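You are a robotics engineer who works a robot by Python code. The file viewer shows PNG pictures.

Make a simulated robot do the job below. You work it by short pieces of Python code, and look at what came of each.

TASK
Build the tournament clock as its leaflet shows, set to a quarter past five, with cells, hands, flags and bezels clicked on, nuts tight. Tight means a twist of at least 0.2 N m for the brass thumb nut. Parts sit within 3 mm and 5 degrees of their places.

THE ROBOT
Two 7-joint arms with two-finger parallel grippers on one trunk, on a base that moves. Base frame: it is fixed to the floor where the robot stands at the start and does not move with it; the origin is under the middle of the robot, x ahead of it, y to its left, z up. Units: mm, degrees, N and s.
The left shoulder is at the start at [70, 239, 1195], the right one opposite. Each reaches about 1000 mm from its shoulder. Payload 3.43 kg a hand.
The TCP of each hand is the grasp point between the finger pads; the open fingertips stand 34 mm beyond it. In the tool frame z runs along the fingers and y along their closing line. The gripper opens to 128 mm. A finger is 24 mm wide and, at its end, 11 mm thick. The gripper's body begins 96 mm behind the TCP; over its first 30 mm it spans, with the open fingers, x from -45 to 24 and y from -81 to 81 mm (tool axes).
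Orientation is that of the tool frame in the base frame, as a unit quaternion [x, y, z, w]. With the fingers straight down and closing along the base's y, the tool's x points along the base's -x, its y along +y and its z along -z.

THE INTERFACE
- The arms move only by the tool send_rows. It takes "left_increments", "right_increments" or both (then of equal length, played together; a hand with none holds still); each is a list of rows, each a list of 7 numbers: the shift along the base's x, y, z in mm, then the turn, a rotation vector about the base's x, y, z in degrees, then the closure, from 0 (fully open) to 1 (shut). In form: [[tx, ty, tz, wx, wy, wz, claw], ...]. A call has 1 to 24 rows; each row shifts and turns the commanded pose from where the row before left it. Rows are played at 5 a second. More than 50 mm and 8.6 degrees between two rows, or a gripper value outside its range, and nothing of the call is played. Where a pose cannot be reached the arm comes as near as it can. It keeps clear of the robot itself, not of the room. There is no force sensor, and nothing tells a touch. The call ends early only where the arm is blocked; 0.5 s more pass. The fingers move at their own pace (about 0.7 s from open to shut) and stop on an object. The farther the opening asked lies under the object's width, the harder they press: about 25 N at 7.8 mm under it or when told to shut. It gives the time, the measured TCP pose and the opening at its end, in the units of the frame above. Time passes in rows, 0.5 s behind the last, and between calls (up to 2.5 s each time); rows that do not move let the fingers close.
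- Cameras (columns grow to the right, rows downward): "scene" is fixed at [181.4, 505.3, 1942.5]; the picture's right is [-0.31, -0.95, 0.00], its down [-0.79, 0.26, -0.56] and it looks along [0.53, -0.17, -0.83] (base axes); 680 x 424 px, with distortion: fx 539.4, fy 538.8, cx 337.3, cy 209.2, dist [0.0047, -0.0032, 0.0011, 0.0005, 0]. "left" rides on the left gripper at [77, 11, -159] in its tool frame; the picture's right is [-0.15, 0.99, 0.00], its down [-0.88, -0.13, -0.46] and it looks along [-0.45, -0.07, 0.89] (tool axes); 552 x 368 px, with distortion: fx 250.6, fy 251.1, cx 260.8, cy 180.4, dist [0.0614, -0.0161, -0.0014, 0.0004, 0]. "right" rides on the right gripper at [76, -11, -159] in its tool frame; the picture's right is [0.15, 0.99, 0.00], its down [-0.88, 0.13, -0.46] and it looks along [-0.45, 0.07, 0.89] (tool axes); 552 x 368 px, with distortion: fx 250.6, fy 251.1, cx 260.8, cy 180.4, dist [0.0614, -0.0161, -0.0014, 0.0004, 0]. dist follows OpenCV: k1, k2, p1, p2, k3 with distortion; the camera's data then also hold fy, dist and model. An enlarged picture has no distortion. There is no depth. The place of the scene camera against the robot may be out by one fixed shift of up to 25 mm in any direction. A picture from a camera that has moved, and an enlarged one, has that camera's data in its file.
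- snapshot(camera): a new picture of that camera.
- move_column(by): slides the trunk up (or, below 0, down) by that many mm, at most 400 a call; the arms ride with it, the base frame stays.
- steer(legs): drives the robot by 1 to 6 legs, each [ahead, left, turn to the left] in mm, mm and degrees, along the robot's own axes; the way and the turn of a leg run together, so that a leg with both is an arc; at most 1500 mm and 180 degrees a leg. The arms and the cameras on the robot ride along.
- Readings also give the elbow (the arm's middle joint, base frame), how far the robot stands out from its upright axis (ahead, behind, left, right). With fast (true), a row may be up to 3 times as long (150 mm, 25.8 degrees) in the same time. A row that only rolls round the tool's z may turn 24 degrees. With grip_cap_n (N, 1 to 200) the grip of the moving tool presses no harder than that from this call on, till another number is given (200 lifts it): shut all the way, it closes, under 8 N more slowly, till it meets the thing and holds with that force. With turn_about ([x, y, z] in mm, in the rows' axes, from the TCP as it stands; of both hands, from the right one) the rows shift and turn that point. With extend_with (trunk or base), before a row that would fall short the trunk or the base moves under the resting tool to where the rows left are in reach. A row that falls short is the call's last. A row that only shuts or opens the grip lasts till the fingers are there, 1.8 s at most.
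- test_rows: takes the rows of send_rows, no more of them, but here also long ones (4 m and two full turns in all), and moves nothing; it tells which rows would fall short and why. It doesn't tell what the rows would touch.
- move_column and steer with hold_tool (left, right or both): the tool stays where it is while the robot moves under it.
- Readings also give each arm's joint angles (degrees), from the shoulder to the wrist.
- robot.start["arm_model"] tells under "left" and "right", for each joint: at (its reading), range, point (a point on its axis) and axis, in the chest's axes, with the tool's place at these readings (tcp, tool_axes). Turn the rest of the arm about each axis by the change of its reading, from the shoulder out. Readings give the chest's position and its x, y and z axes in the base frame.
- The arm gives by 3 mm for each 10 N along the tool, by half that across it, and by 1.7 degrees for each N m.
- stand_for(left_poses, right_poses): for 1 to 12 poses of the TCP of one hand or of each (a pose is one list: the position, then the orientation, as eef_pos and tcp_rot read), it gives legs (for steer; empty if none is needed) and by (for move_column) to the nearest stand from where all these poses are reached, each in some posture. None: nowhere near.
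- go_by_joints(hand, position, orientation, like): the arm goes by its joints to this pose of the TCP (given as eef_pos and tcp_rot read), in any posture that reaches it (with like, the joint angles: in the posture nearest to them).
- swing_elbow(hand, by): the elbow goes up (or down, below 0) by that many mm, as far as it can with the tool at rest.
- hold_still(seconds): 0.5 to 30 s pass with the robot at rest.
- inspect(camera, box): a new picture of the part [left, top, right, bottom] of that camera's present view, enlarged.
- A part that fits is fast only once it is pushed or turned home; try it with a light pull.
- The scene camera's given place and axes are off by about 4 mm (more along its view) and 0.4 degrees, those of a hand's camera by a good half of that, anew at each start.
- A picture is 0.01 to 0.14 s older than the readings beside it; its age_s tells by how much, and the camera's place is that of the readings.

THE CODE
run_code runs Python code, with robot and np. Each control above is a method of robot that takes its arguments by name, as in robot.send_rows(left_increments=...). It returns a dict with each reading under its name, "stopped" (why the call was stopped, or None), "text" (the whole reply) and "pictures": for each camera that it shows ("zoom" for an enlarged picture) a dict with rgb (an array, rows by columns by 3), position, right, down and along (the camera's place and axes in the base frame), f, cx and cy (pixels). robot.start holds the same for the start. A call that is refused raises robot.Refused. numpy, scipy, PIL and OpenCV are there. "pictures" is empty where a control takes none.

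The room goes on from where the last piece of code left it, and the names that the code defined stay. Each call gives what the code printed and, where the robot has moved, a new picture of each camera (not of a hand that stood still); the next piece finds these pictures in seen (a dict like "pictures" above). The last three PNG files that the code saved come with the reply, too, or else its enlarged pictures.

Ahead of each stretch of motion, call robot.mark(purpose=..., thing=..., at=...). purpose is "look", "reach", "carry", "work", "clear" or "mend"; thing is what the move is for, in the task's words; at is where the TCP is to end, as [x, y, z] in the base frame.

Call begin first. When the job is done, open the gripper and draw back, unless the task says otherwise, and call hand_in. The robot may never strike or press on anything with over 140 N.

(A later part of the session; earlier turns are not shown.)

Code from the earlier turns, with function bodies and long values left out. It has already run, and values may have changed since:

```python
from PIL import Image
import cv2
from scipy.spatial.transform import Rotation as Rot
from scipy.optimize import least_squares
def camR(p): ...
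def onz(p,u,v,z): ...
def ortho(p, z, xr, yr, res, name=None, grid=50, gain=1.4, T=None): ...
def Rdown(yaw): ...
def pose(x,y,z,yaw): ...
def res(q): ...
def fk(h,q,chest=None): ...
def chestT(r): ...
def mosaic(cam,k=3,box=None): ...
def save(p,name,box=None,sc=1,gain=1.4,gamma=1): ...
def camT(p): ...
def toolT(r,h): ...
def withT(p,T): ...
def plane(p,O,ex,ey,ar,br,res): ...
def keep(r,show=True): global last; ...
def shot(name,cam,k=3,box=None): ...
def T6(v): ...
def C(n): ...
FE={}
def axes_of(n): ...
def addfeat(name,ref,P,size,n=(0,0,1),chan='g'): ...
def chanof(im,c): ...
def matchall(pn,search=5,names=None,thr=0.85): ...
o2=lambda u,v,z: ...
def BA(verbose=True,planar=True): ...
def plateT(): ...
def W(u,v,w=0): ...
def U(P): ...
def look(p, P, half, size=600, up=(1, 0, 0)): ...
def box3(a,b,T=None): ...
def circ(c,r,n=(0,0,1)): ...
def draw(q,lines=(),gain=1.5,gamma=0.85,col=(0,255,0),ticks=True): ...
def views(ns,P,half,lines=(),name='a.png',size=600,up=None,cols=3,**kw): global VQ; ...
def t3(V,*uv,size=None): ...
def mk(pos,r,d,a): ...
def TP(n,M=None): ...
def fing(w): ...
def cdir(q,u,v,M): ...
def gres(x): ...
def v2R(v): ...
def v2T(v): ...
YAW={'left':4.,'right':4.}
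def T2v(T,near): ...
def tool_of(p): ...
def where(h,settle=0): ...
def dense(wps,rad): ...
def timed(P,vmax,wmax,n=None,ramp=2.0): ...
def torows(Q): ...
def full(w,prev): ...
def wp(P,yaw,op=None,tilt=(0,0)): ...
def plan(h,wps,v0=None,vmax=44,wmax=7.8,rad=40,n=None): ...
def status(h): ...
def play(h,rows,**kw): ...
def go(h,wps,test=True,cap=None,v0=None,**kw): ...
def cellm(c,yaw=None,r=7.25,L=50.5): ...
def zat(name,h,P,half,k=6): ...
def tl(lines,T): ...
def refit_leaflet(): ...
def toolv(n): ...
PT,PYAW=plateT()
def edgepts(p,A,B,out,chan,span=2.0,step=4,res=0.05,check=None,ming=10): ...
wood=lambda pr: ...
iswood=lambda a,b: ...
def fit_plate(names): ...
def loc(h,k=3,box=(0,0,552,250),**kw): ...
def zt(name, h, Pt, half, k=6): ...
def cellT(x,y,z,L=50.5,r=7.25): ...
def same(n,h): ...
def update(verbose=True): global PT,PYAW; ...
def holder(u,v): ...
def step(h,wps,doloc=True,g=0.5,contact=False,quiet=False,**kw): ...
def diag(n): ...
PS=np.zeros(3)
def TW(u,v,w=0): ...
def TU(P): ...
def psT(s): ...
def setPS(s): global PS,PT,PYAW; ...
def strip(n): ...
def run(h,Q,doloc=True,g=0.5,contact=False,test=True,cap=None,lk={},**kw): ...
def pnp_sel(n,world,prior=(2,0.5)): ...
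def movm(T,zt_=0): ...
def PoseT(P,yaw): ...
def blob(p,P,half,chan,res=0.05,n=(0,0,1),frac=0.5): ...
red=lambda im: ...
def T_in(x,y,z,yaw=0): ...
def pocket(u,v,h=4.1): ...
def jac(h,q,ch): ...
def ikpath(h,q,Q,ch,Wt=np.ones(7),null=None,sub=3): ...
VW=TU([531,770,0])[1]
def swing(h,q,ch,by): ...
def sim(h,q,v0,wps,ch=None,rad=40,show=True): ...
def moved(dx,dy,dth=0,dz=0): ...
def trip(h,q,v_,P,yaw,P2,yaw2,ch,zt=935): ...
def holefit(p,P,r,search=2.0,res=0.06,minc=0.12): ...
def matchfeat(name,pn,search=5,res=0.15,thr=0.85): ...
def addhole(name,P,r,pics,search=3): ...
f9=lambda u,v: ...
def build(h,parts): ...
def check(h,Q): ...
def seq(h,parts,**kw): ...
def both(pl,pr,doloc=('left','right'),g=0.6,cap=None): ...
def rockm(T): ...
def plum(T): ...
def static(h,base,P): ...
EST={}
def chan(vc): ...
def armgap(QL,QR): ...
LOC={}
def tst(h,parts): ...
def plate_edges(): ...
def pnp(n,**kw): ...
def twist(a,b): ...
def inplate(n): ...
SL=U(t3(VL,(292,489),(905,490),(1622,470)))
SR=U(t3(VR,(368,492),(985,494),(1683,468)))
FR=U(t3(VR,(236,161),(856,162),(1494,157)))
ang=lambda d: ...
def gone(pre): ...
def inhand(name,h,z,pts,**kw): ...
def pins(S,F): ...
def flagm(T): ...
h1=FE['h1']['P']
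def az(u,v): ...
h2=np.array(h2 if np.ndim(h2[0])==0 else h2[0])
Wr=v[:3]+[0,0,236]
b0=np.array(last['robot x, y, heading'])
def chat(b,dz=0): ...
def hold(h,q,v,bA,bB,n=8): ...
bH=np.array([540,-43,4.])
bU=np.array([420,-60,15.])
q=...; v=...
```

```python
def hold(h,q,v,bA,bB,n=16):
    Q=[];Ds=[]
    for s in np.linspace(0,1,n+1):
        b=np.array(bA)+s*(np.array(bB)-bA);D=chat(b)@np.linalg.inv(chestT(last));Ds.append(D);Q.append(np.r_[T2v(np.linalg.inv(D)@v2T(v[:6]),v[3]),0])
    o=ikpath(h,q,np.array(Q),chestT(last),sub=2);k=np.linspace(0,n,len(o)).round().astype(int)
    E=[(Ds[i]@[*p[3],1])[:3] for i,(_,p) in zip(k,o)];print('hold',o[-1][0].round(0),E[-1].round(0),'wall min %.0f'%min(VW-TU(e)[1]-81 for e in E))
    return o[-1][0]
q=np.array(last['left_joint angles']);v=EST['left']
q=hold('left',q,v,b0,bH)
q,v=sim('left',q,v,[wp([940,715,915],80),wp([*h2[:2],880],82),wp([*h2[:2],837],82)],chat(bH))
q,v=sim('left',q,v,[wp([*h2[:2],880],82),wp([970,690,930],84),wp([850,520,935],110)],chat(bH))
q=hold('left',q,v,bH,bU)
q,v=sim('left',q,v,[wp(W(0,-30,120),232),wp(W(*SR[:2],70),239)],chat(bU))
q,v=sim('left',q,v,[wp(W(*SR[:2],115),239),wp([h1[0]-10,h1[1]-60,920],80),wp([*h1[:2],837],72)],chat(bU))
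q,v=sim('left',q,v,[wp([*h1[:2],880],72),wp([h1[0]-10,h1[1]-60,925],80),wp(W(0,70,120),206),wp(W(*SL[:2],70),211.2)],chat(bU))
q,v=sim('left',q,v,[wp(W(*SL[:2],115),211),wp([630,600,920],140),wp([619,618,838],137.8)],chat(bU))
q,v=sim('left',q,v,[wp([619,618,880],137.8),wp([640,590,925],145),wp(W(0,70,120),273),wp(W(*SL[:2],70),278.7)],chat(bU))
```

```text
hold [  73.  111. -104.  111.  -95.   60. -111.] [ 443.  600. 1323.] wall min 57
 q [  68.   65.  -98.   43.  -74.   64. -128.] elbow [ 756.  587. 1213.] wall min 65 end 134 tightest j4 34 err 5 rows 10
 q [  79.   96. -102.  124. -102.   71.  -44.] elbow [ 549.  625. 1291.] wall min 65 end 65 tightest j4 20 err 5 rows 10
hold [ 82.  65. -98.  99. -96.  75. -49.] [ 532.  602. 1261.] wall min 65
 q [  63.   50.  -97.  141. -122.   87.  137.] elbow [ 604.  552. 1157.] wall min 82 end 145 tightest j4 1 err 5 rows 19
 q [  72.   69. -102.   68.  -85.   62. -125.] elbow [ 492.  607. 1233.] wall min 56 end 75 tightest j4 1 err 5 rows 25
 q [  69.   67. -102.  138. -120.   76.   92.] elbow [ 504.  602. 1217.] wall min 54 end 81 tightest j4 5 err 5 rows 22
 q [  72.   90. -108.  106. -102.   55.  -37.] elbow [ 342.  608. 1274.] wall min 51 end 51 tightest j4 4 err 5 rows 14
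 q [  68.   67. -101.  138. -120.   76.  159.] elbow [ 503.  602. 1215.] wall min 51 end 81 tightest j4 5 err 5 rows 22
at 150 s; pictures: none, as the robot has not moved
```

```python
def leg(b):
    c=np.array(last['robot x, y, heading']);d=np.array(b[:2])-c[:2];th=b[2]-c[2];m=np.radians(c[2]+th/2);s=np.sinc(np.radians(th/2)/np.pi)
    return [float((d[0]*np.cos(m)+d[1]*np.sin(m))/s),float((-d[0]*np.sin(m)+d[1]*np.cos(m))/s),float(th)]
def drive(b,hold_tool=None):
    global EST,LOC
    l=leg(b);print('leg',np.round(l,1));h0=last['robot x, y, heading'][2]
    r=keep(robot.steer(legs=[l],**({} if hold_tool is None else {'hold_tool':hold_tool})),False)
    if r['stopped']: print(r['text'])
    EST={};LOC={}
    for h in ('left','right'):
        if hold_tool not in (h,'both'): YAW[h]+=last['robot x, y, heading'][2]-h0
        status(h)
    print(last['robot x, y, heading'],last['chest position'],last['time'])
robot.mark(purpose='reach',thing='hour hand',at=[*h2[:2],837])
drive(bH,'left')
EST['left']=loc('left')
```

```text
leg [193.6 -14.1 -23. ]
left at [727.1  652.31 915.82  72.1    0.11  -0.27] plate [ 84.81 358.06 104.88] open 26.5 elbow [440.4, 604.0, 1320.0] q [72.9, 111.2, -103.6, 111.7, -95.4, 60.0, -111.3]
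right at [ 779.28 -810.02 1131.84 -104.73    0.73   -0.07] plate [  -83.01 -1095.55   320.89] open 26.0 elbow [471.0, -673.6, 1324.7] q [83.0, 120.4, -76.1, 96.0, -84.7, 97.6, -94.2]
[540.1, -47.0, 4.8] [541.2, -41.2, 1290.7] 154.3
l_59 pts 6 edge 0 fix [-1.16 -0.34 -0.42 -0.03  0.01 -0.1 ] PS [-0.76  0.12 -0.02] res 0.90 tip sd (plate,world) [0.99 0.39 0.13 0.11 0.12 0.13]
l_59 tool [727.94 651.43 916.08  72.19   0.12  -0.32] plate [ 85.51 357.06 105.14] yaw rel 63.56
at 154 s; pictures: scene, right, left, 1598_zoom.png, 1599_zoom.png, 1600_zoom.png
```

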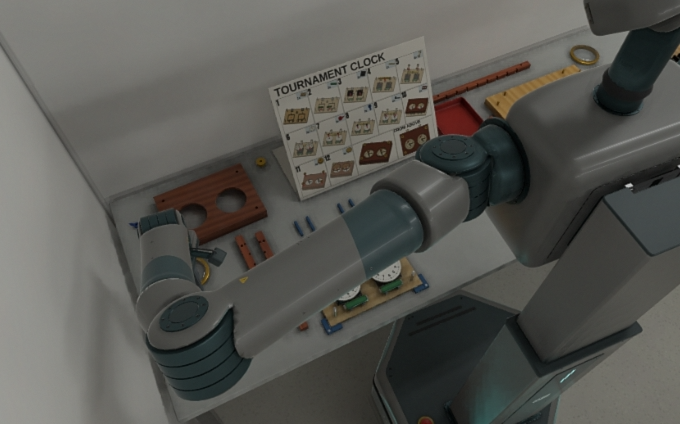

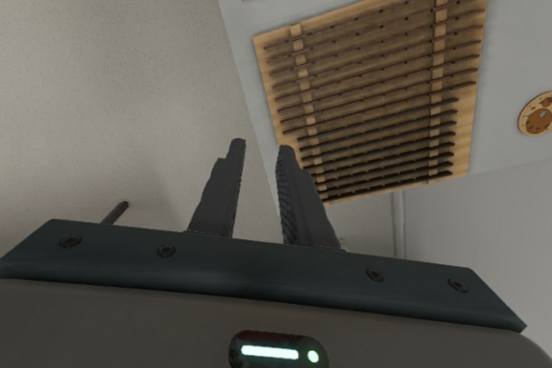

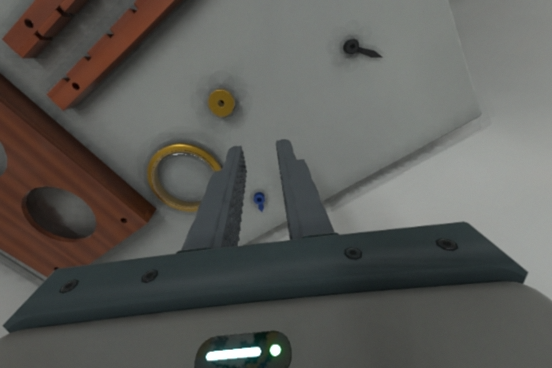

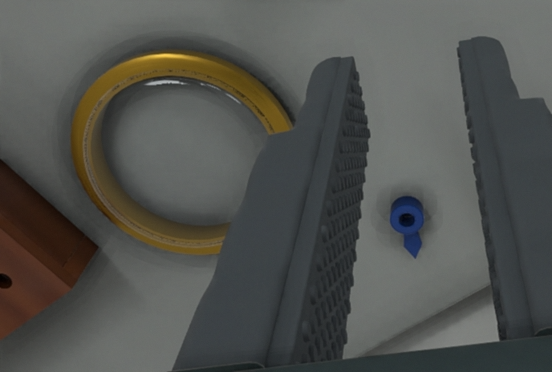

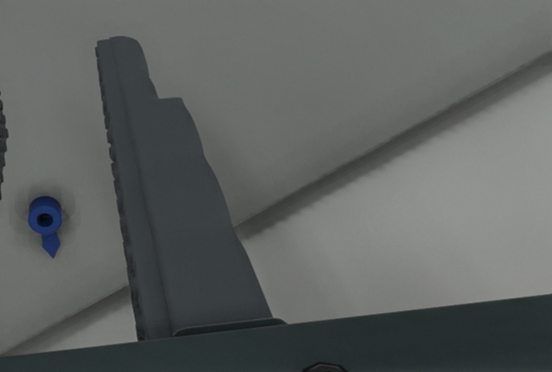

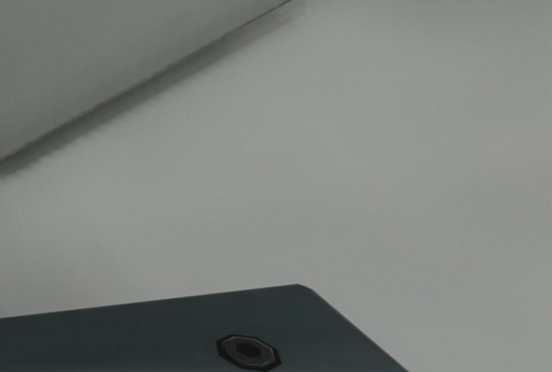

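```python
FE['h2']=dict(P=h2.copy(),n=np.array([0,0,1.]),size=3.3,ref=None,obs={},r=3.3,fixed=True)
parts=[([wp([960,735,915],82,26),wp([h2[0]-3,h2[1]-8,885],82,26),wp([h2[0]-2,h2[1]-6,858],82,26)],dict(rad=35))]
tst('left',parts)
v=seq('left',parts,g=0.55)
if v is not None:
    zat('h2h','left',h2,36);same('h2h','left')
    V=views(['h2h'],h2,36,circ(h2,7)+circ(h2,3.3),size=900)
```

```text
left predicted q [  71.   67.  -98.   48.  -78.   66. -124.] elbow [ 739.  598. 1224.] wall min 60 tightest j4 33
every row is in reach
left predicted q [  71.   67.  -98.   48.  -78.   66. -124.] elbow [ 739.  598. 1224.] wall min 60 tightest j4 33
left at [1008.05  765.16  857.48   81.9    -0.31    0.09] plate [379.51 427.47  46.53] open 26.5 elbow [739.1, 598.8, 1221.2] q [70.2, 67.6, -96.8, 48.0, -77.8, 66.5, -124.6]
l_60 pts 2 edge 0 fix [-1.01 -0.7   0.61  0.05  0.01 -0.08] PS [-0.76  0.12 -0.02] res 0.60 tip sd (plate,world) [1.16 1.04 0.3  0.09 0.08 0.3 ]
l_60 tool [1008.87  764.4   856.55   81.98   -0.37    0.07] plate [380.2  426.6   45.61] yaw rel 73.35
10 rows; miss(plate axes) [ 1.19  0.59 -1.45 -0.02 -0.37  0.07]
at 157 s; pictures: scene, left, a.png
```

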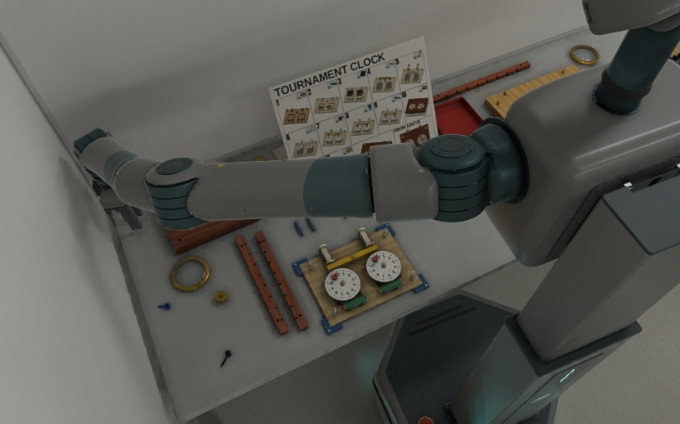

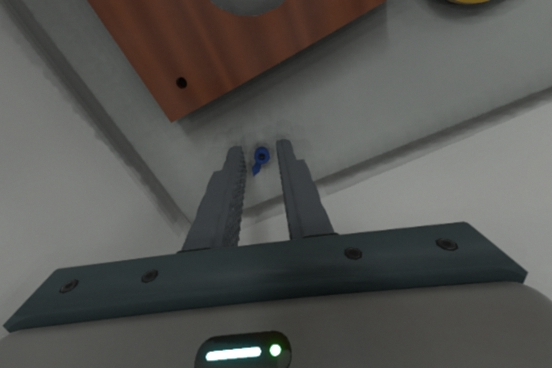

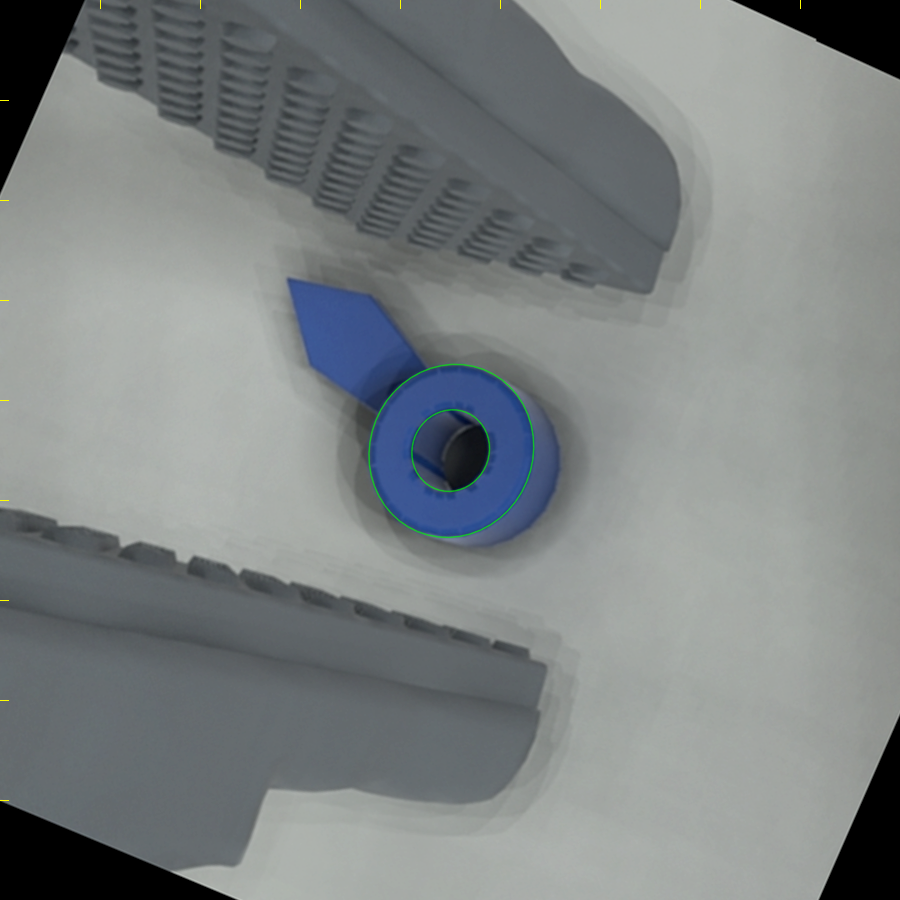

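```python
t_=onz(VQ[0],288,279,801.9);yH2=np.degrees(np.arctan2(*(t_-h2)[[1,0]]));print(yH2,np.linalg.norm((t_-h2)[:2]))
v=seq('left',[([wp([*h2[:2],848],82,24),wp([*h2[:2],837.4],82,24)],dict(n=3,rad=8))],g=0.6,lk={})
zat('h2i','left',h2,30);same('h2i','left')
V=views(['h2i'],h2,30,circ(h2,7)+circ(h2,3.3),size=800);print(v[:3]-h2)
```

```text
54.36808949341342 23.8576308594681
left at [1008.05  769.44  838.15   81.83    0.13   -0.17] plate [380.15 431.71  27.21] open 23.8 elbow [750.8, 591.6, 1210.5] q [67.7, 65.6, -96.4, 44.2, -76.6, 64.7, -126.7]
l_61 pts 2 edge 0 fix [-1.66  0.01  1.27  0.03  0.01 -0.12] PS [-0.76  0.12 -0.02] res 0.84 tip sd (plate,world) [1.17 1.05 0.28 0.1  0.09 0.28]
l_61 tool [1009.78  769.45  836.99   81.94    0.09   -0.21] plate [381.86 431.45  26.05] yaw rel 73.31
3 rows; miss(plate axes) [-0.03 -0.2  -0.41 -0.06  0.09 -0.21]
[-0.  -0.2 28.3]
at 158 s; pictures: scene, left, a.png
```

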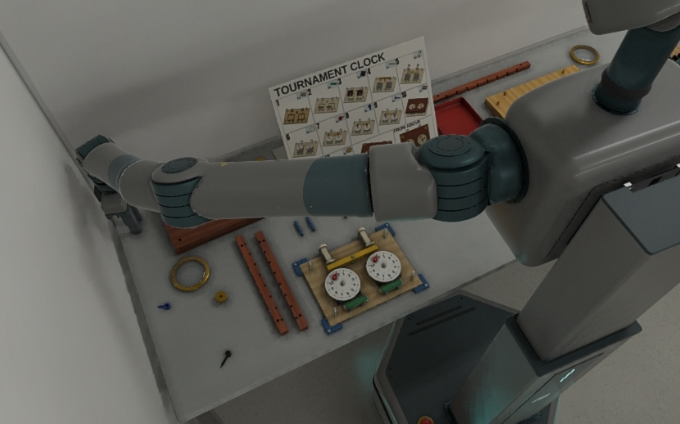

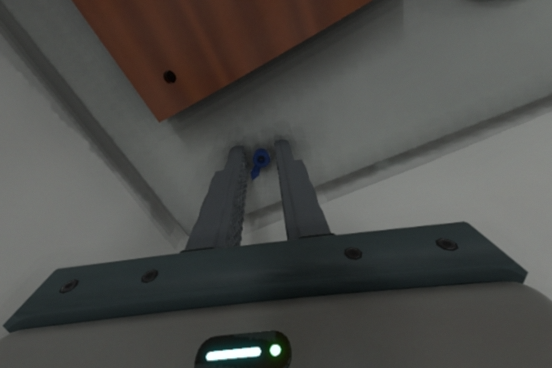

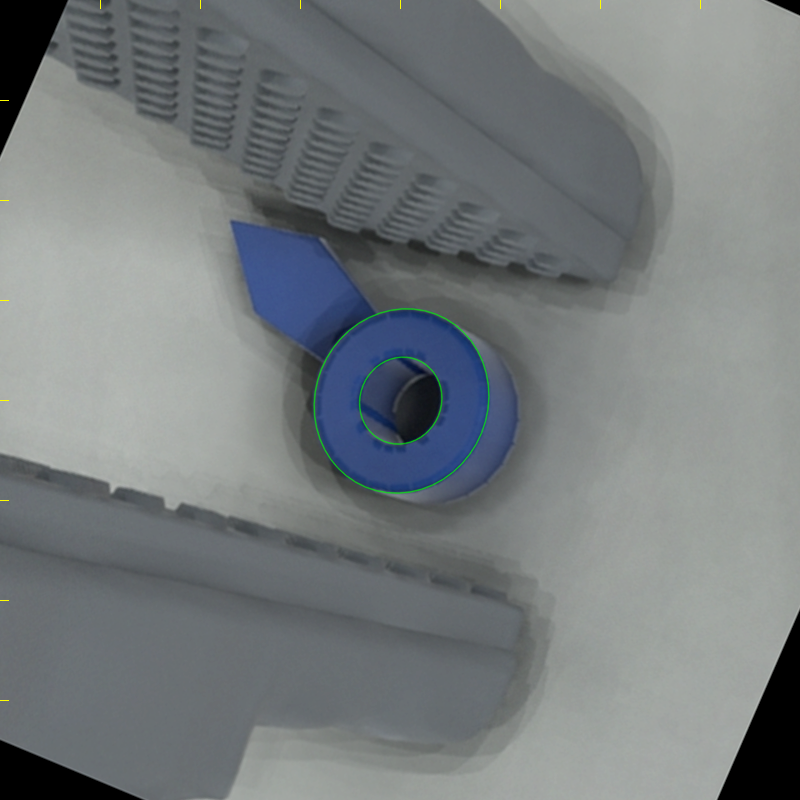

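```python
gone('h2')
seq('left',[('grip',0)],doloc=False,cap=25)
p=zt('h2g','left',[0,0,30],26)
gz=28.3
def hourm(T): return tl(circ((0,0,0),7)+circ((0,0,0),3.3)+circ((0,0,-8),7)+[np.array([[6,2,-6.8],[16.6,3.8,-6.8],[24,0,-6.8],[16.6,-3.8,-6.8],[6,-2,-6.8]])],T)
hc=inhand('h2g','left',gz,[((0,0),3.3)])
T=T_in(-hc[0][0],hc[0][1],gz,yH2-81.94) if hc[0] is not None else T_in(0,0,gz,yH2-81.94)
V=views([p],[0,0,gz+2],26,hourm(T),size=900,up=np.array([-1,0,0.]))
```

```text
left at [1008.53  769.92  837.28   81.85    0.19   -0.03] plate [380.7  432.11  26.34] open 13.0 elbow [752.8, 591.5, 1210.2] q [67.7, 65.5, -96.4, 43.9, -76.6, 64.8, -126.8]
1 rows; miss(plate axes) [-1.17  0.58  0.13 -0.11  0.14  0.1 ]
in hand (fwd,left) (array([ 0.28, -0.12,  0.  ]), np.float64(3.3280685039520725), np.float64(0.04935138088377422))
at 159 s; pictures: scene, left, a.png
```

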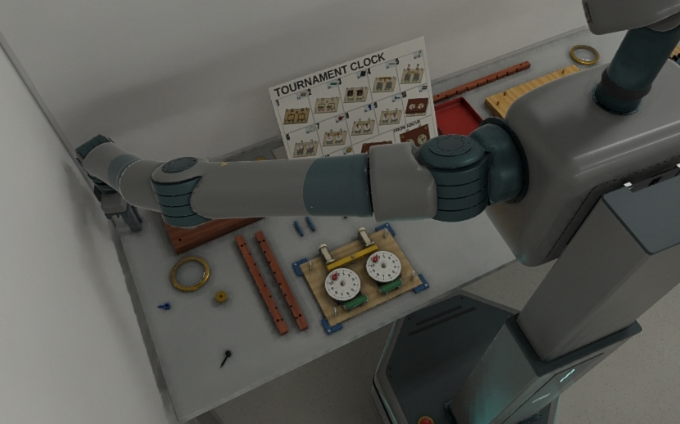

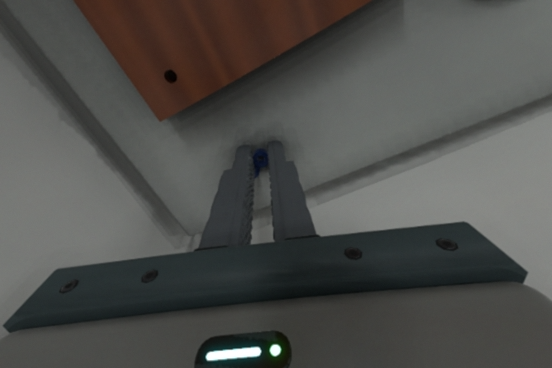

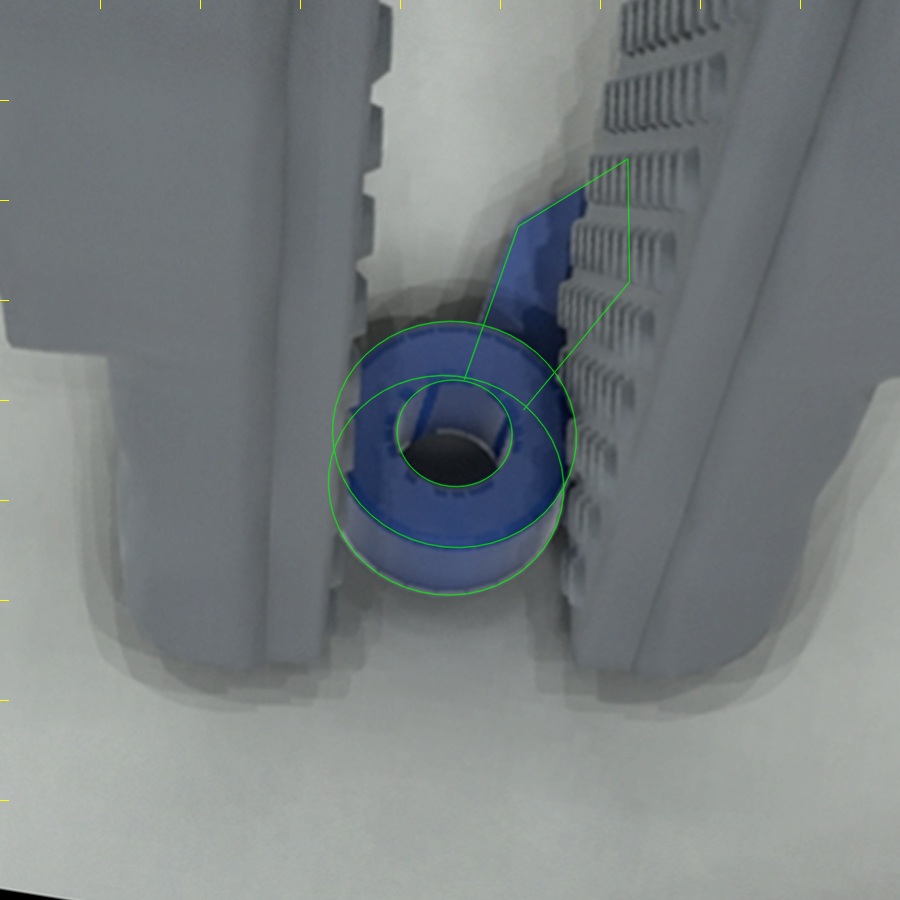

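```python
HO=dict(f=0.28,l=-0.12,a=-27.4,z=28.3)
def tgt(H,c,pdir):
    # TCP uv and tool yaw that put the held hub over plate point c with its pointer along pdir (plate frame)
    y=pdir-H['a'];r=np.radians(y);d=H['f']*np.array([np.cos(r),np.sin(r)])+H['l']*np.array([-np.sin(r),np.cos(r)])
    return np.array(c[:2])-d,y+PYAW
def held(H,v): return v2T(v)@T_in(-H['f'],H['l'],H['z'],H['a'])
tg,HY=tgt(HO,SR,202.5);print(tg,HY)
bU=np.array([400,-62,15.5])
robot.mark(purpose='carry',thing='hour hand',at=list(W(*tg,57.2)))
parts=[([wp([*h2[:2],870],82),wp([975,700,925],86),wp([840,500,930],125)],dict(rad=35))]
Q=build('left',parts);o=ikpath('left',last['left_joint angles'],Q,chestT(last),sub=2)
q=hold('left',o[-1][0],Q[-1],last['robot x, y, heading'],bU)
q,v=sim('left',q,Q[-1],[wp(W(5,-30,110),HY-6),wp(W(*tg,76),HY)],chat(bU))
tst('left',parts)
```

```text
[  0.24 -52.16] 238.52896336957133
hold [ 81.  62. -97. 100. -97.  76. -31.] [ 527.  601. 1251.] wall min 62
 q [  65.   48.  -94.  138. -119.   87.  135.] elbow [ 595.  552. 1156.] wall min 83 end 144 tightest j4 5 err 3 rows 17
left predicted q [  77.   95. -100.  127. -104.   71.  -25.] elbow [ 550.  629. 1287.] wall min 61 tightest j4 17
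every row is in reach
at 159 s; pictures: scene
```

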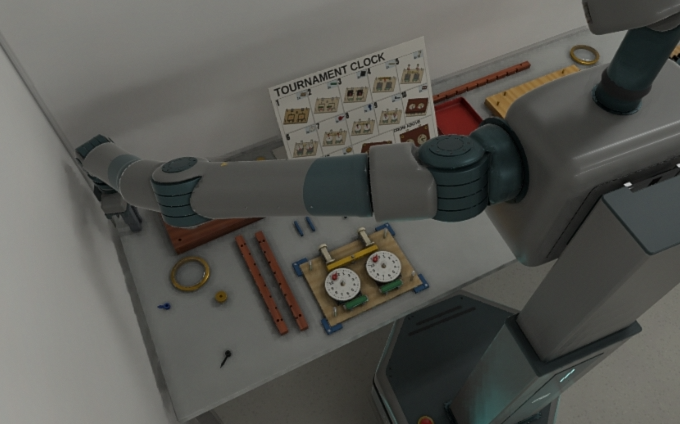

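```python
v=seq('left',parts,doloc=False)
drive(bU,'left')
EST['left']=loc('left')
parts=[([wp(W(5,-30,110),HY-6),wp(W(*tg,92),HY),wp(W(*tg,76),HY)],dict(rad=25))]
tst('left',parts)
```

```text
left predicted q [  77.   95. -100.  127. -104.   71.  -25.] elbow [ 550.  629. 1287.] wall min 61 tightest j4 17
left at [839.13 500.34 930.22 124.88  -0.09   0.03] plate [172.77 190.99 119.28] open 13.0 elbow [553.7, 630.8, 1290.3] q [71.4, 94.7, -95.8, 127.0, -103.9, 69.7, -25.1]
11 rows; miss(plate axes) [-0.81  0.46  0.22 -0.12 -0.09  0.03]
leg [-140.7   10.    10.7]
left at [838.14 501.2  930.12 125.46   0.21   0.24] plate [171.92 191.99 119.18] open 13.0 elbow [525.7, 601.5, 1251.6] q [82.2, 61.8, -98.3, 100.2, -96.5, 75.7, -30.8]
right at [ 780.28 -766.65 1131.21  -93.84    0.74    0.23] plate [  -75.51 -1052.82   320.26] open 26.0 elbow [452.7, -689.9, 1317.8] q [83.0, 120.4, -75.7, 96.0, -84.6, 98.0, -94.3]
[400.8, -54.6, 15.5] [404.0, -56.9, 1286.7] 165.6
l_62 pts 17 edge 34 fix [-1.58 -2.35 -1.19  0.03 -0.15  0.07] PS [-0.31 -0.67  0.01] res 1.47 tip sd (plate,world) [0.17 0.18 0.07 0.08 0.08 0.07]
l_62 tool [841.18 499.7  930.05 125.33   0.23   0.13] plate [174.35 190.75 119.11] yaw rel 116.67
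left predicted q [  66.   48.  -96.  138. -118.   86.  135.] elbow [ 599.  551. 1160.] wall min 85 tightest j4 4
every row is in reach
at 166 s; pictures: scene, right, left, 1664_zoom.png, 1665_zoom.png, 1666_zoom.png
```

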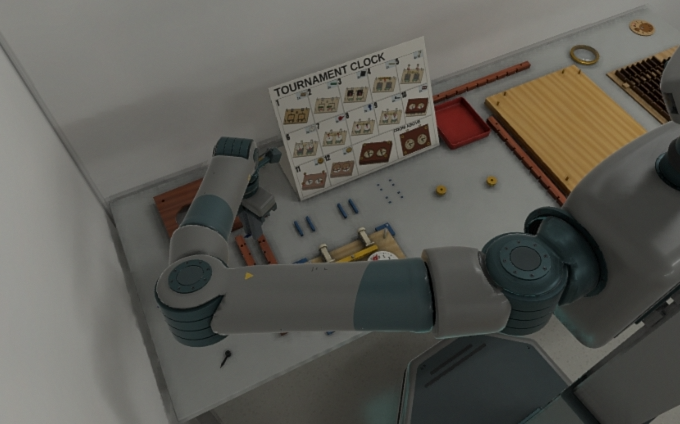

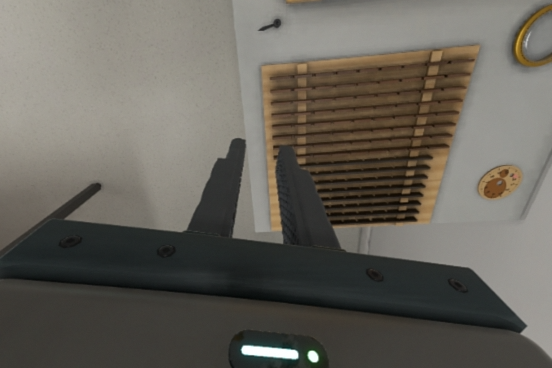

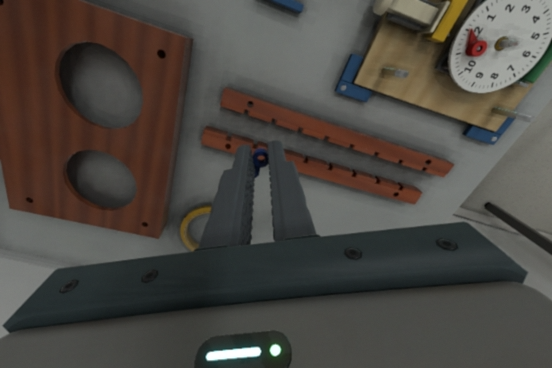

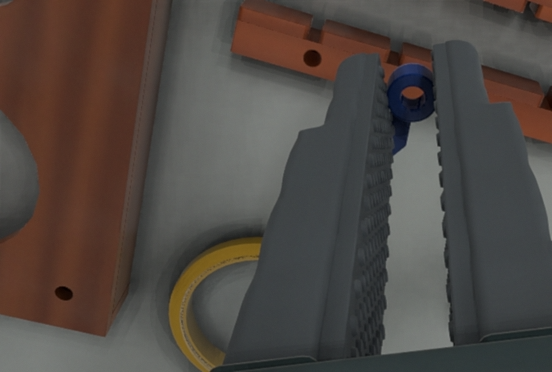

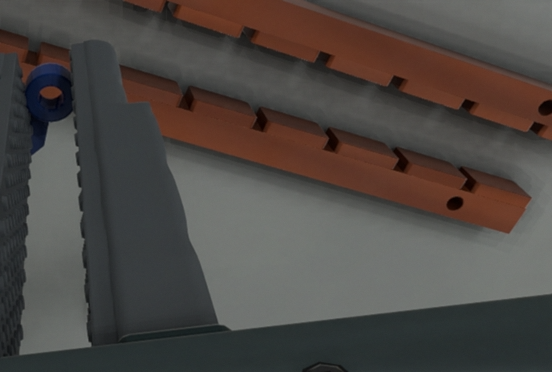

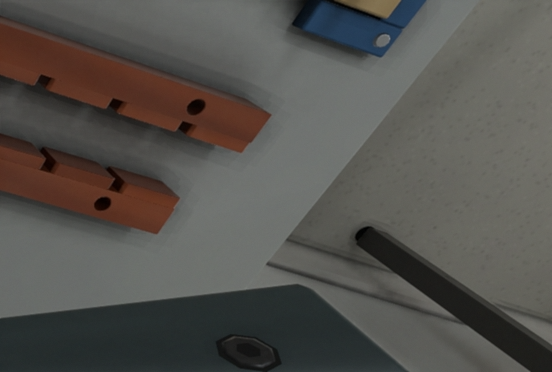

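```python
v=seq('left',parts,g=0.55)
def showh(H,v,c,model,half=26,name='hz',h='left',size=900):
    T=held(H,v);print('hub',U(T[:3,3]),'target',c,'dir %.1f'%(v[3]+H['a']-PYAW))
    zat(name,h,W(c[0],c[1],28),half);same(name,h)
    return views([name],W(c[0],c[1],28),half,model(T)+circ(W(*c),1.7)+circ(W(c[0],c[1],29.06),3.1)+circ(W(c[0],c[1],20.8),5.5),size=size)
V=showh(HO,v,SR,hourm);diag(LOC['left'][0])
```

```text
left predicted q [  66.   48.  -96.  138. -118.   86.  135.] elbow [ 599.  551. 1160.] wall min 85 tightest j4 4
left at [703.04 232.11 887.53 238.44   0.33   0.18] plate [ -2.51 -52.99  76.59] open 13.0 elbow [597.6, 549.3, 1156.1] q [65.7, 47.7, -96.0, 138.3, -118.9, 87.0, 135.2]
l_63 pts 10 edge 84 fix [ 0.82 -0.09 -0.01  0.53  0.21  0.14] PS [-0.63 -0.38 -0.01] res 1.13 tip sd (plate,world) [0.08 0.05 0.06 0.12 0.14 0.06]
l_63 tool [705.17 232.35 886.78 238.41   0.57  -0.36] plate [ -0.02 -53.37  75.84] yaw rel 229.78
17 rows; miss(plate axes) [-0.61 -0.91 -0.16 -0.12  0.57 -0.36]
hub [ -0.08 -53.25  47.54] target [ -0.03 -52.3   35.99] dir 202.4
jFR [-0.    0.02]; nR2 [ 0.01 -0.06]; pL3 [-0.16 -0.15]; pL4 [-0.14 -0.05]; pL5 [-0.03  0.02]; pL6 [0.07 0.05]; pL7 [0.18 0.02]; pL8 [ 0.23 -0.  ]; pL9 [ 0.25 -0.07]; pL10 [ 0.25 -0.12]; 
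near 41 -0.13 0.09 0.41; far 23 0.07 -0.04 -0.10; left 15 -0.08 -0.04 0.03; right 26 -0.37 -0.09 0.20;
at 170 s; pictures: scene, left, a.png
```

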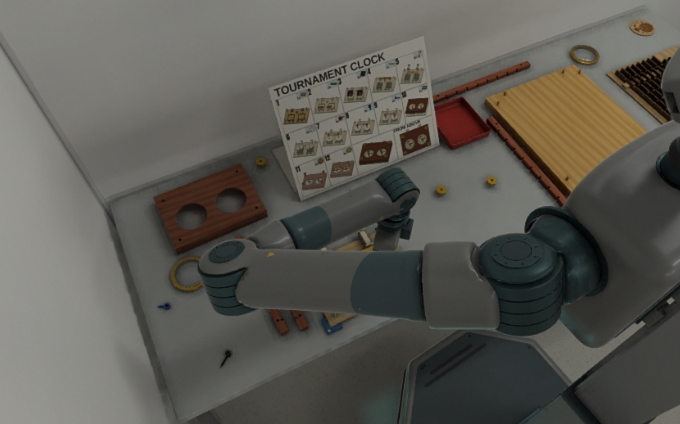

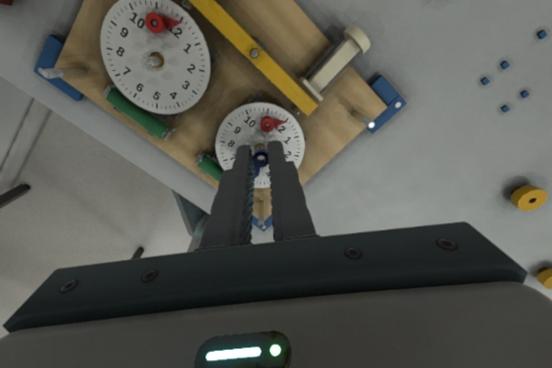

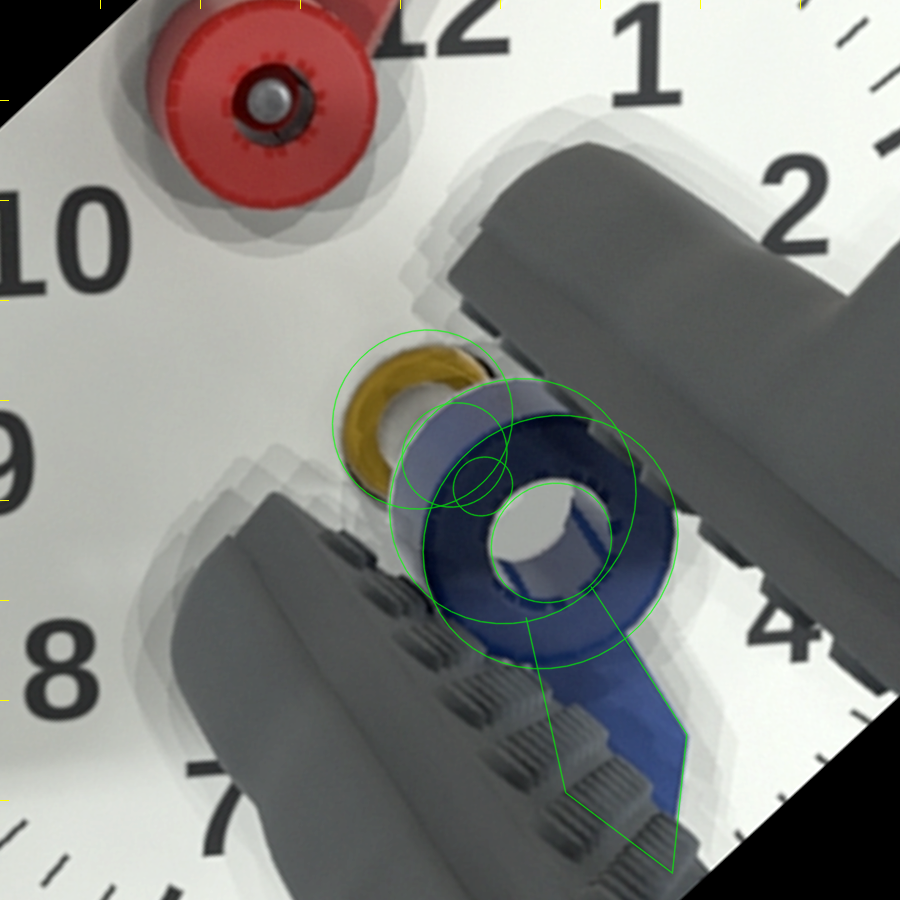

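```python
print({k:FE[k].get('pl') for k in FE if k.startswith('pR')}, FE['pR1']['ref'],FE['pR1']['size'])
zat('dR','left',W(0,-52,20),48);same('dR','left')
V=views([FE['pR1']['ref'],'dR'],W(0,-52.3,19.75),48,circ(W(0,-52.3,19.75),40)+circ(W(FR[0],FR[1],27.9),1.2)+circ(W(FR[0],FR[1],28.8),6),size=800)
```

```text
{'pR1': array([ 22.92, -65.55,  19.75]), 'pR2': array([ 13.22, -75.25,  19.75]), 'pR3': array([ -0.03, -78.8 ,  19.75]), 'pR4': array([-13.28, -75.25,  19.75]), 'pR5': array([-22.98, -65.55,  19.75]), 'pR6': array([-26.53, -52.3 ,  19.75]), 'pR7': array([-22.98, -39.05,  19.75]), 'pR8': array([-13.28, -29.35,  19.75]), 'pR9': array([ -0.03, -25.8 ,  19.75]), 'pR10': array([ 13.22, -29.35,  19.75])} l_44 4.5
at 170 s; pictures: a.png
```

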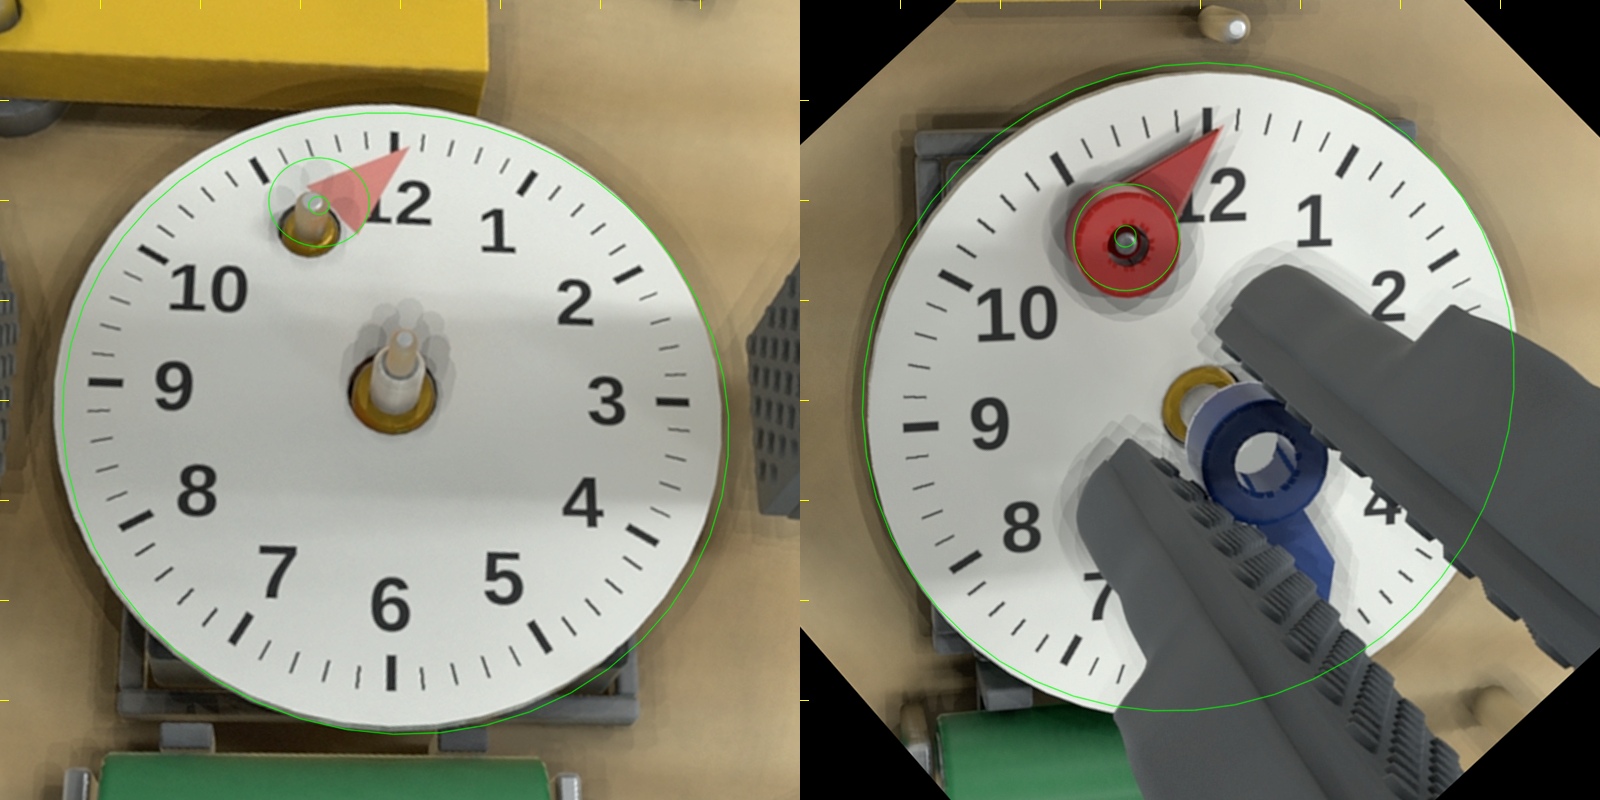

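```python
def orth(n,c,w,half,res=0.03):
    return ortho(C(n) if isinstance(n,str) else n,w,(c[0]-half,c[0]+half),(c[1]-half,c[1]+half),res,gain=1,T=PT)
def brass(im): im=im.astype(np.float32);return (im[...,0]-im[...,2])/(im[...,0]+10)
def collar(n,c,show='a.png',ro=4.85,ri=3.1):
    half=9;res=0.03;im=orth(n,c,20.8,half,res);b=cv2.GaussianBlur(brass(im),(0,0),2);pts=[];cen=np.zeros(2)
    S=lambda p:cv2.remap(b,((half-p[...,1])/res).astype(np.float32),((half-p[...,0])/res).astype(np.float32),cv2.INTER_LINEAR)
    rr=np.arange(1.5,7,0.02)
    for it in range(2):
        I=[];O=[]
        for t in np.radians(np.arange(0,360,4)):
            d=np.array([np.cos(t),np.sin(t)]);pr=S((cen+rr[:,None]*d)[None])[0];m=pr>0.42
            if m.sum()*0.02<1.3 or m[0] or m[-1]: continue
            k=np.where(m)[0];I.append(cen+rr[k[0]]*d);O.append(cen+rr[k[-1]]*d)
        I=np.array(I);O=np.array(O)
        f=least_squares(lambda x:np.r_[np.linalg.norm(O-x[:2],axis=1)-x[2],(x[2]-ro)*3]/0.05,[*cen,ro],loss='cauchy');cen=f.x[:2]
    g=least_squares(lambda x:(np.linalg.norm(I-x[:2],axis=1)-ri)/0.05,cen,loss='cauchy')
    print(n,'collar',np.array(c[:2])+cen,'r %.2f'%f.x[2],'pipe',np.array(c[:2])+g.x,len(O))
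    if show:
        a=np.clip(im*1.4,0,255).astype(np.uint8).copy()
        for cc,r in((cen,f.x[2]),(g.x,ri)): cv2.circle(a,(int((half-cc[1])/res),int((half-cc[0])/res)),int(r/res),(0,255,0),1)
        Image.fromarray(a).save(show)
    return np.array(c[:2])+cen
cR=collar('hz',SR)
zat('cL','left',W(0,52,22),16);same('cL','left');cL=collar('cL',SL,'b.png')
```

```text
hz collar [ -0.55 -52.44] r 4.84 pipe [ -0.81 -52.59] 47
cL collar [ 0.41 51.68] r 4.77 pipe [-0.33 52.27] 60
at 170 s; pictures: a.png, b.png
```

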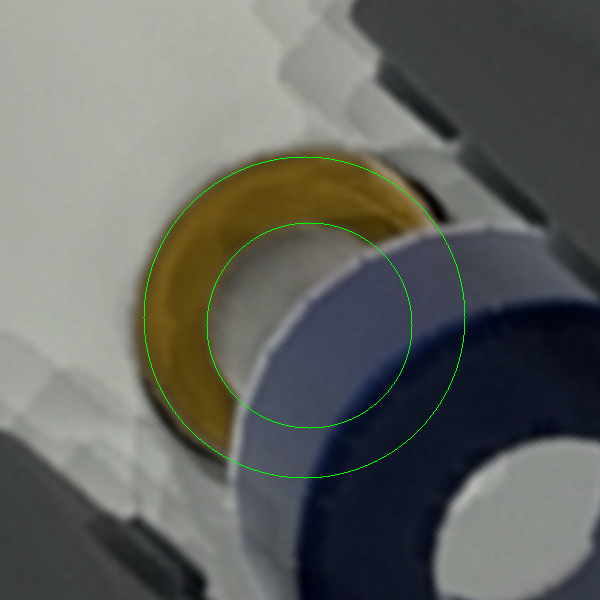

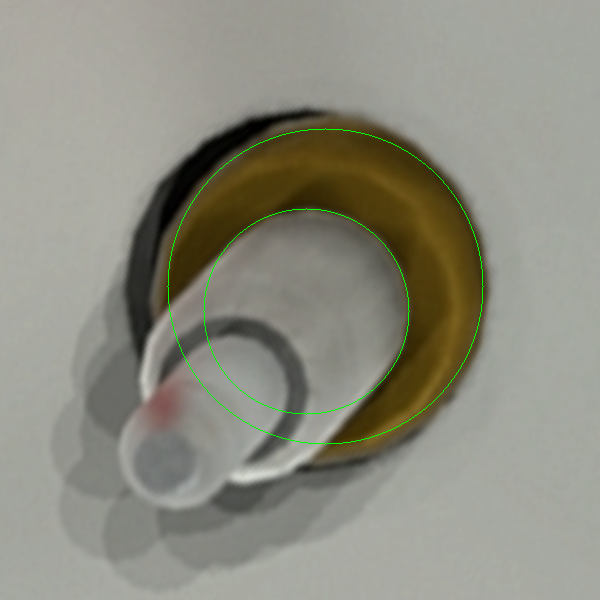

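```python
d_=np.array([-0.72,-0.2,0]);SR=SR+d_;FR=FR+d_
for k in FE:
    if k.startswith('pR'): FE[k]['pl']=FE[k]['pl']+d_
setPS(PS);SL=np.array([-0.25,52.3,35.95])
tg,HY=tgt(HO,SR,202.5)
v=seq('left',[([wp(W(*tg,73),HY),wp(W(*tg,66.8),HY)],dict(n=3,rad=2))],g=0.7)
V=showh(HO,v,SR,hourm);diag(LOC['left'][0])
```

```text
left at [702.13 232.1  878.19 238.84  -0.17   0.33] plate [ -3.07 -53.15  67.25] open 13.0 elbow [597.5, 553.5, 1152.4] q [64.5, 48.0, -96.3, 137.4, -119.9, 85.9, 134.7]
l_64 pts 14 edge 83 fix [ 0.69 -1.58  0.26  0.33  0.06  0.03] PS [-0.67 -0.45 -0.07] res 2.33 tip sd (plate,world) [0.07 0.04 0.06 0.11 0.13 0.06]
l_64 tool [704.19 233.22 876.78 238.84   0.04   0.07] plate [ -0.76 -52.29  65.83] yaw rel 230.26
3 rows; miss(plate axes) [-0.38  0.01 -0.97  0.3   0.04  0.07]
hub [ -1.06 -52.4   37.53] target [ -0.75 -52.5   35.99] dir 202.9
jFR [-0.01  0.03]; nR2 [ 0.   -0.03]; pL3 [-0.02 -0.12]; pL4 [ 0.01 -0.04]; pL5 [0.08 0.03]; pL6 [0.17 0.07]; pL7 [0.27 0.02]; pL8 [0.34 0.01]; pL9 [ 0.36 -0.07]; pL10 [ 0.38 -0.12]; pR1 [-0.58 -0.17]; pR8 [-0.9  -0.56]; pR9 [-0.96 -0.42]; pR10 [-0.9  -0.29]; 
near 41 -0.10 0.11 0.45; far 22 0.23 0.08 -0.03; left 14 -0.08 -0.07 -0.02; right 26 -0.22 -0.09 0.07;
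at 171 s; pictures: scene, left, a.png
```

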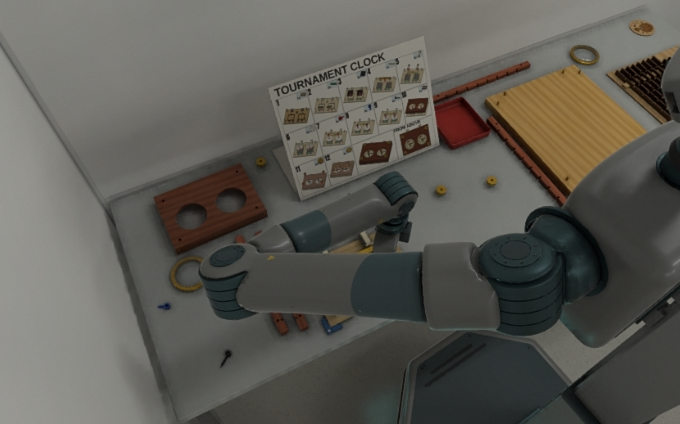

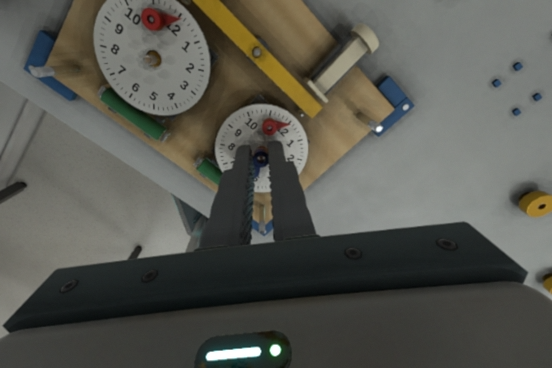

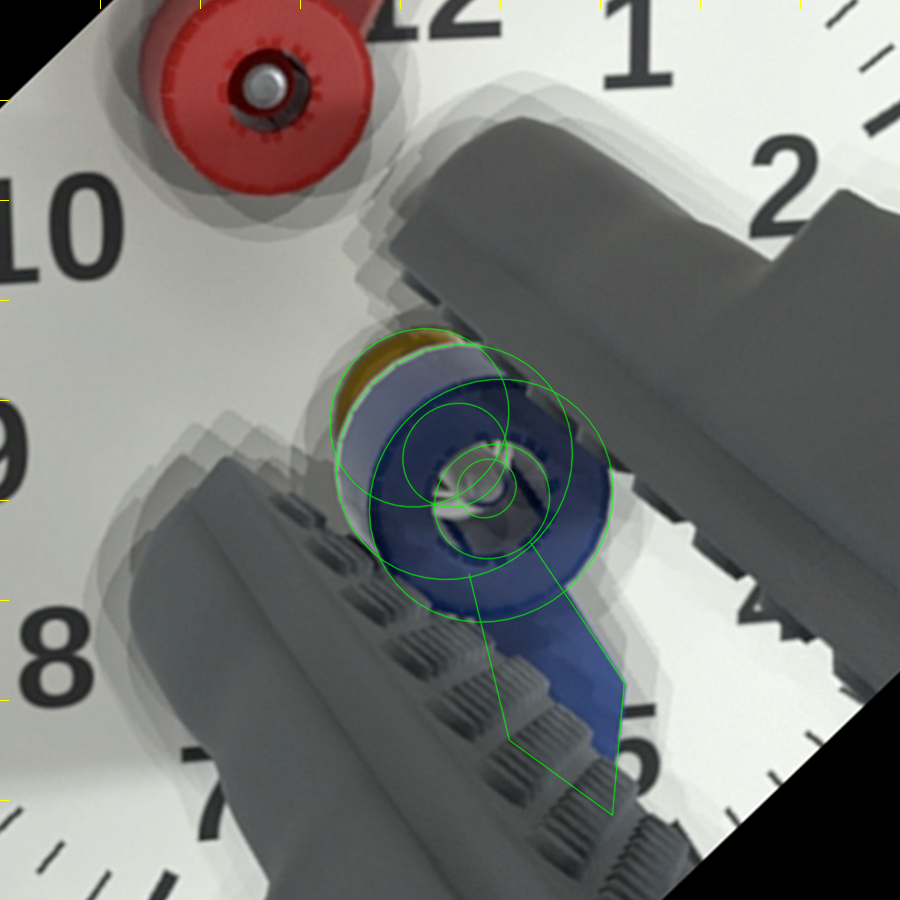

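```python
v=seq('left',[([wp(W(*tg,60),HY)],dict(n=3))],contact=True)
V=showh(HO,v,SR,hourm)
```

```text
left at [701.67 233.13 871.98 238.39  -0.19  -0.04] plate [ -3.26 -52.    61.04] open 13.0 elbow [593.9, 551.2, 1150.3] q [63.9, 48.2, -96.6, 137.2, -121.1, 85.4, 134.1]
l_65 pts 13 edge 84 fix [ 0.76 -0.83 -0.36  0.24  0.11  0.07] PS [-0.76 -0.53 -0.04] res 3.10 tip sd (plate,world) [0.07 0.06 0.07 0.12 0.18 0.07]
l_65 tool [703.54 233.61 871.6  238.38  -0.09  -0.3 ] plate [ -1.29 -51.73  60.66] yaw rel 229.77
3 rows; miss(plate axes) [-0.87  0.56  0.66 -0.15 -0.09 -0.3 ]
hub [ -1.42 -51.93  32.36] target [ -0.75 -52.5   35.99] dir 202.4
at 172 s; pictures: scene, left, a.png
```

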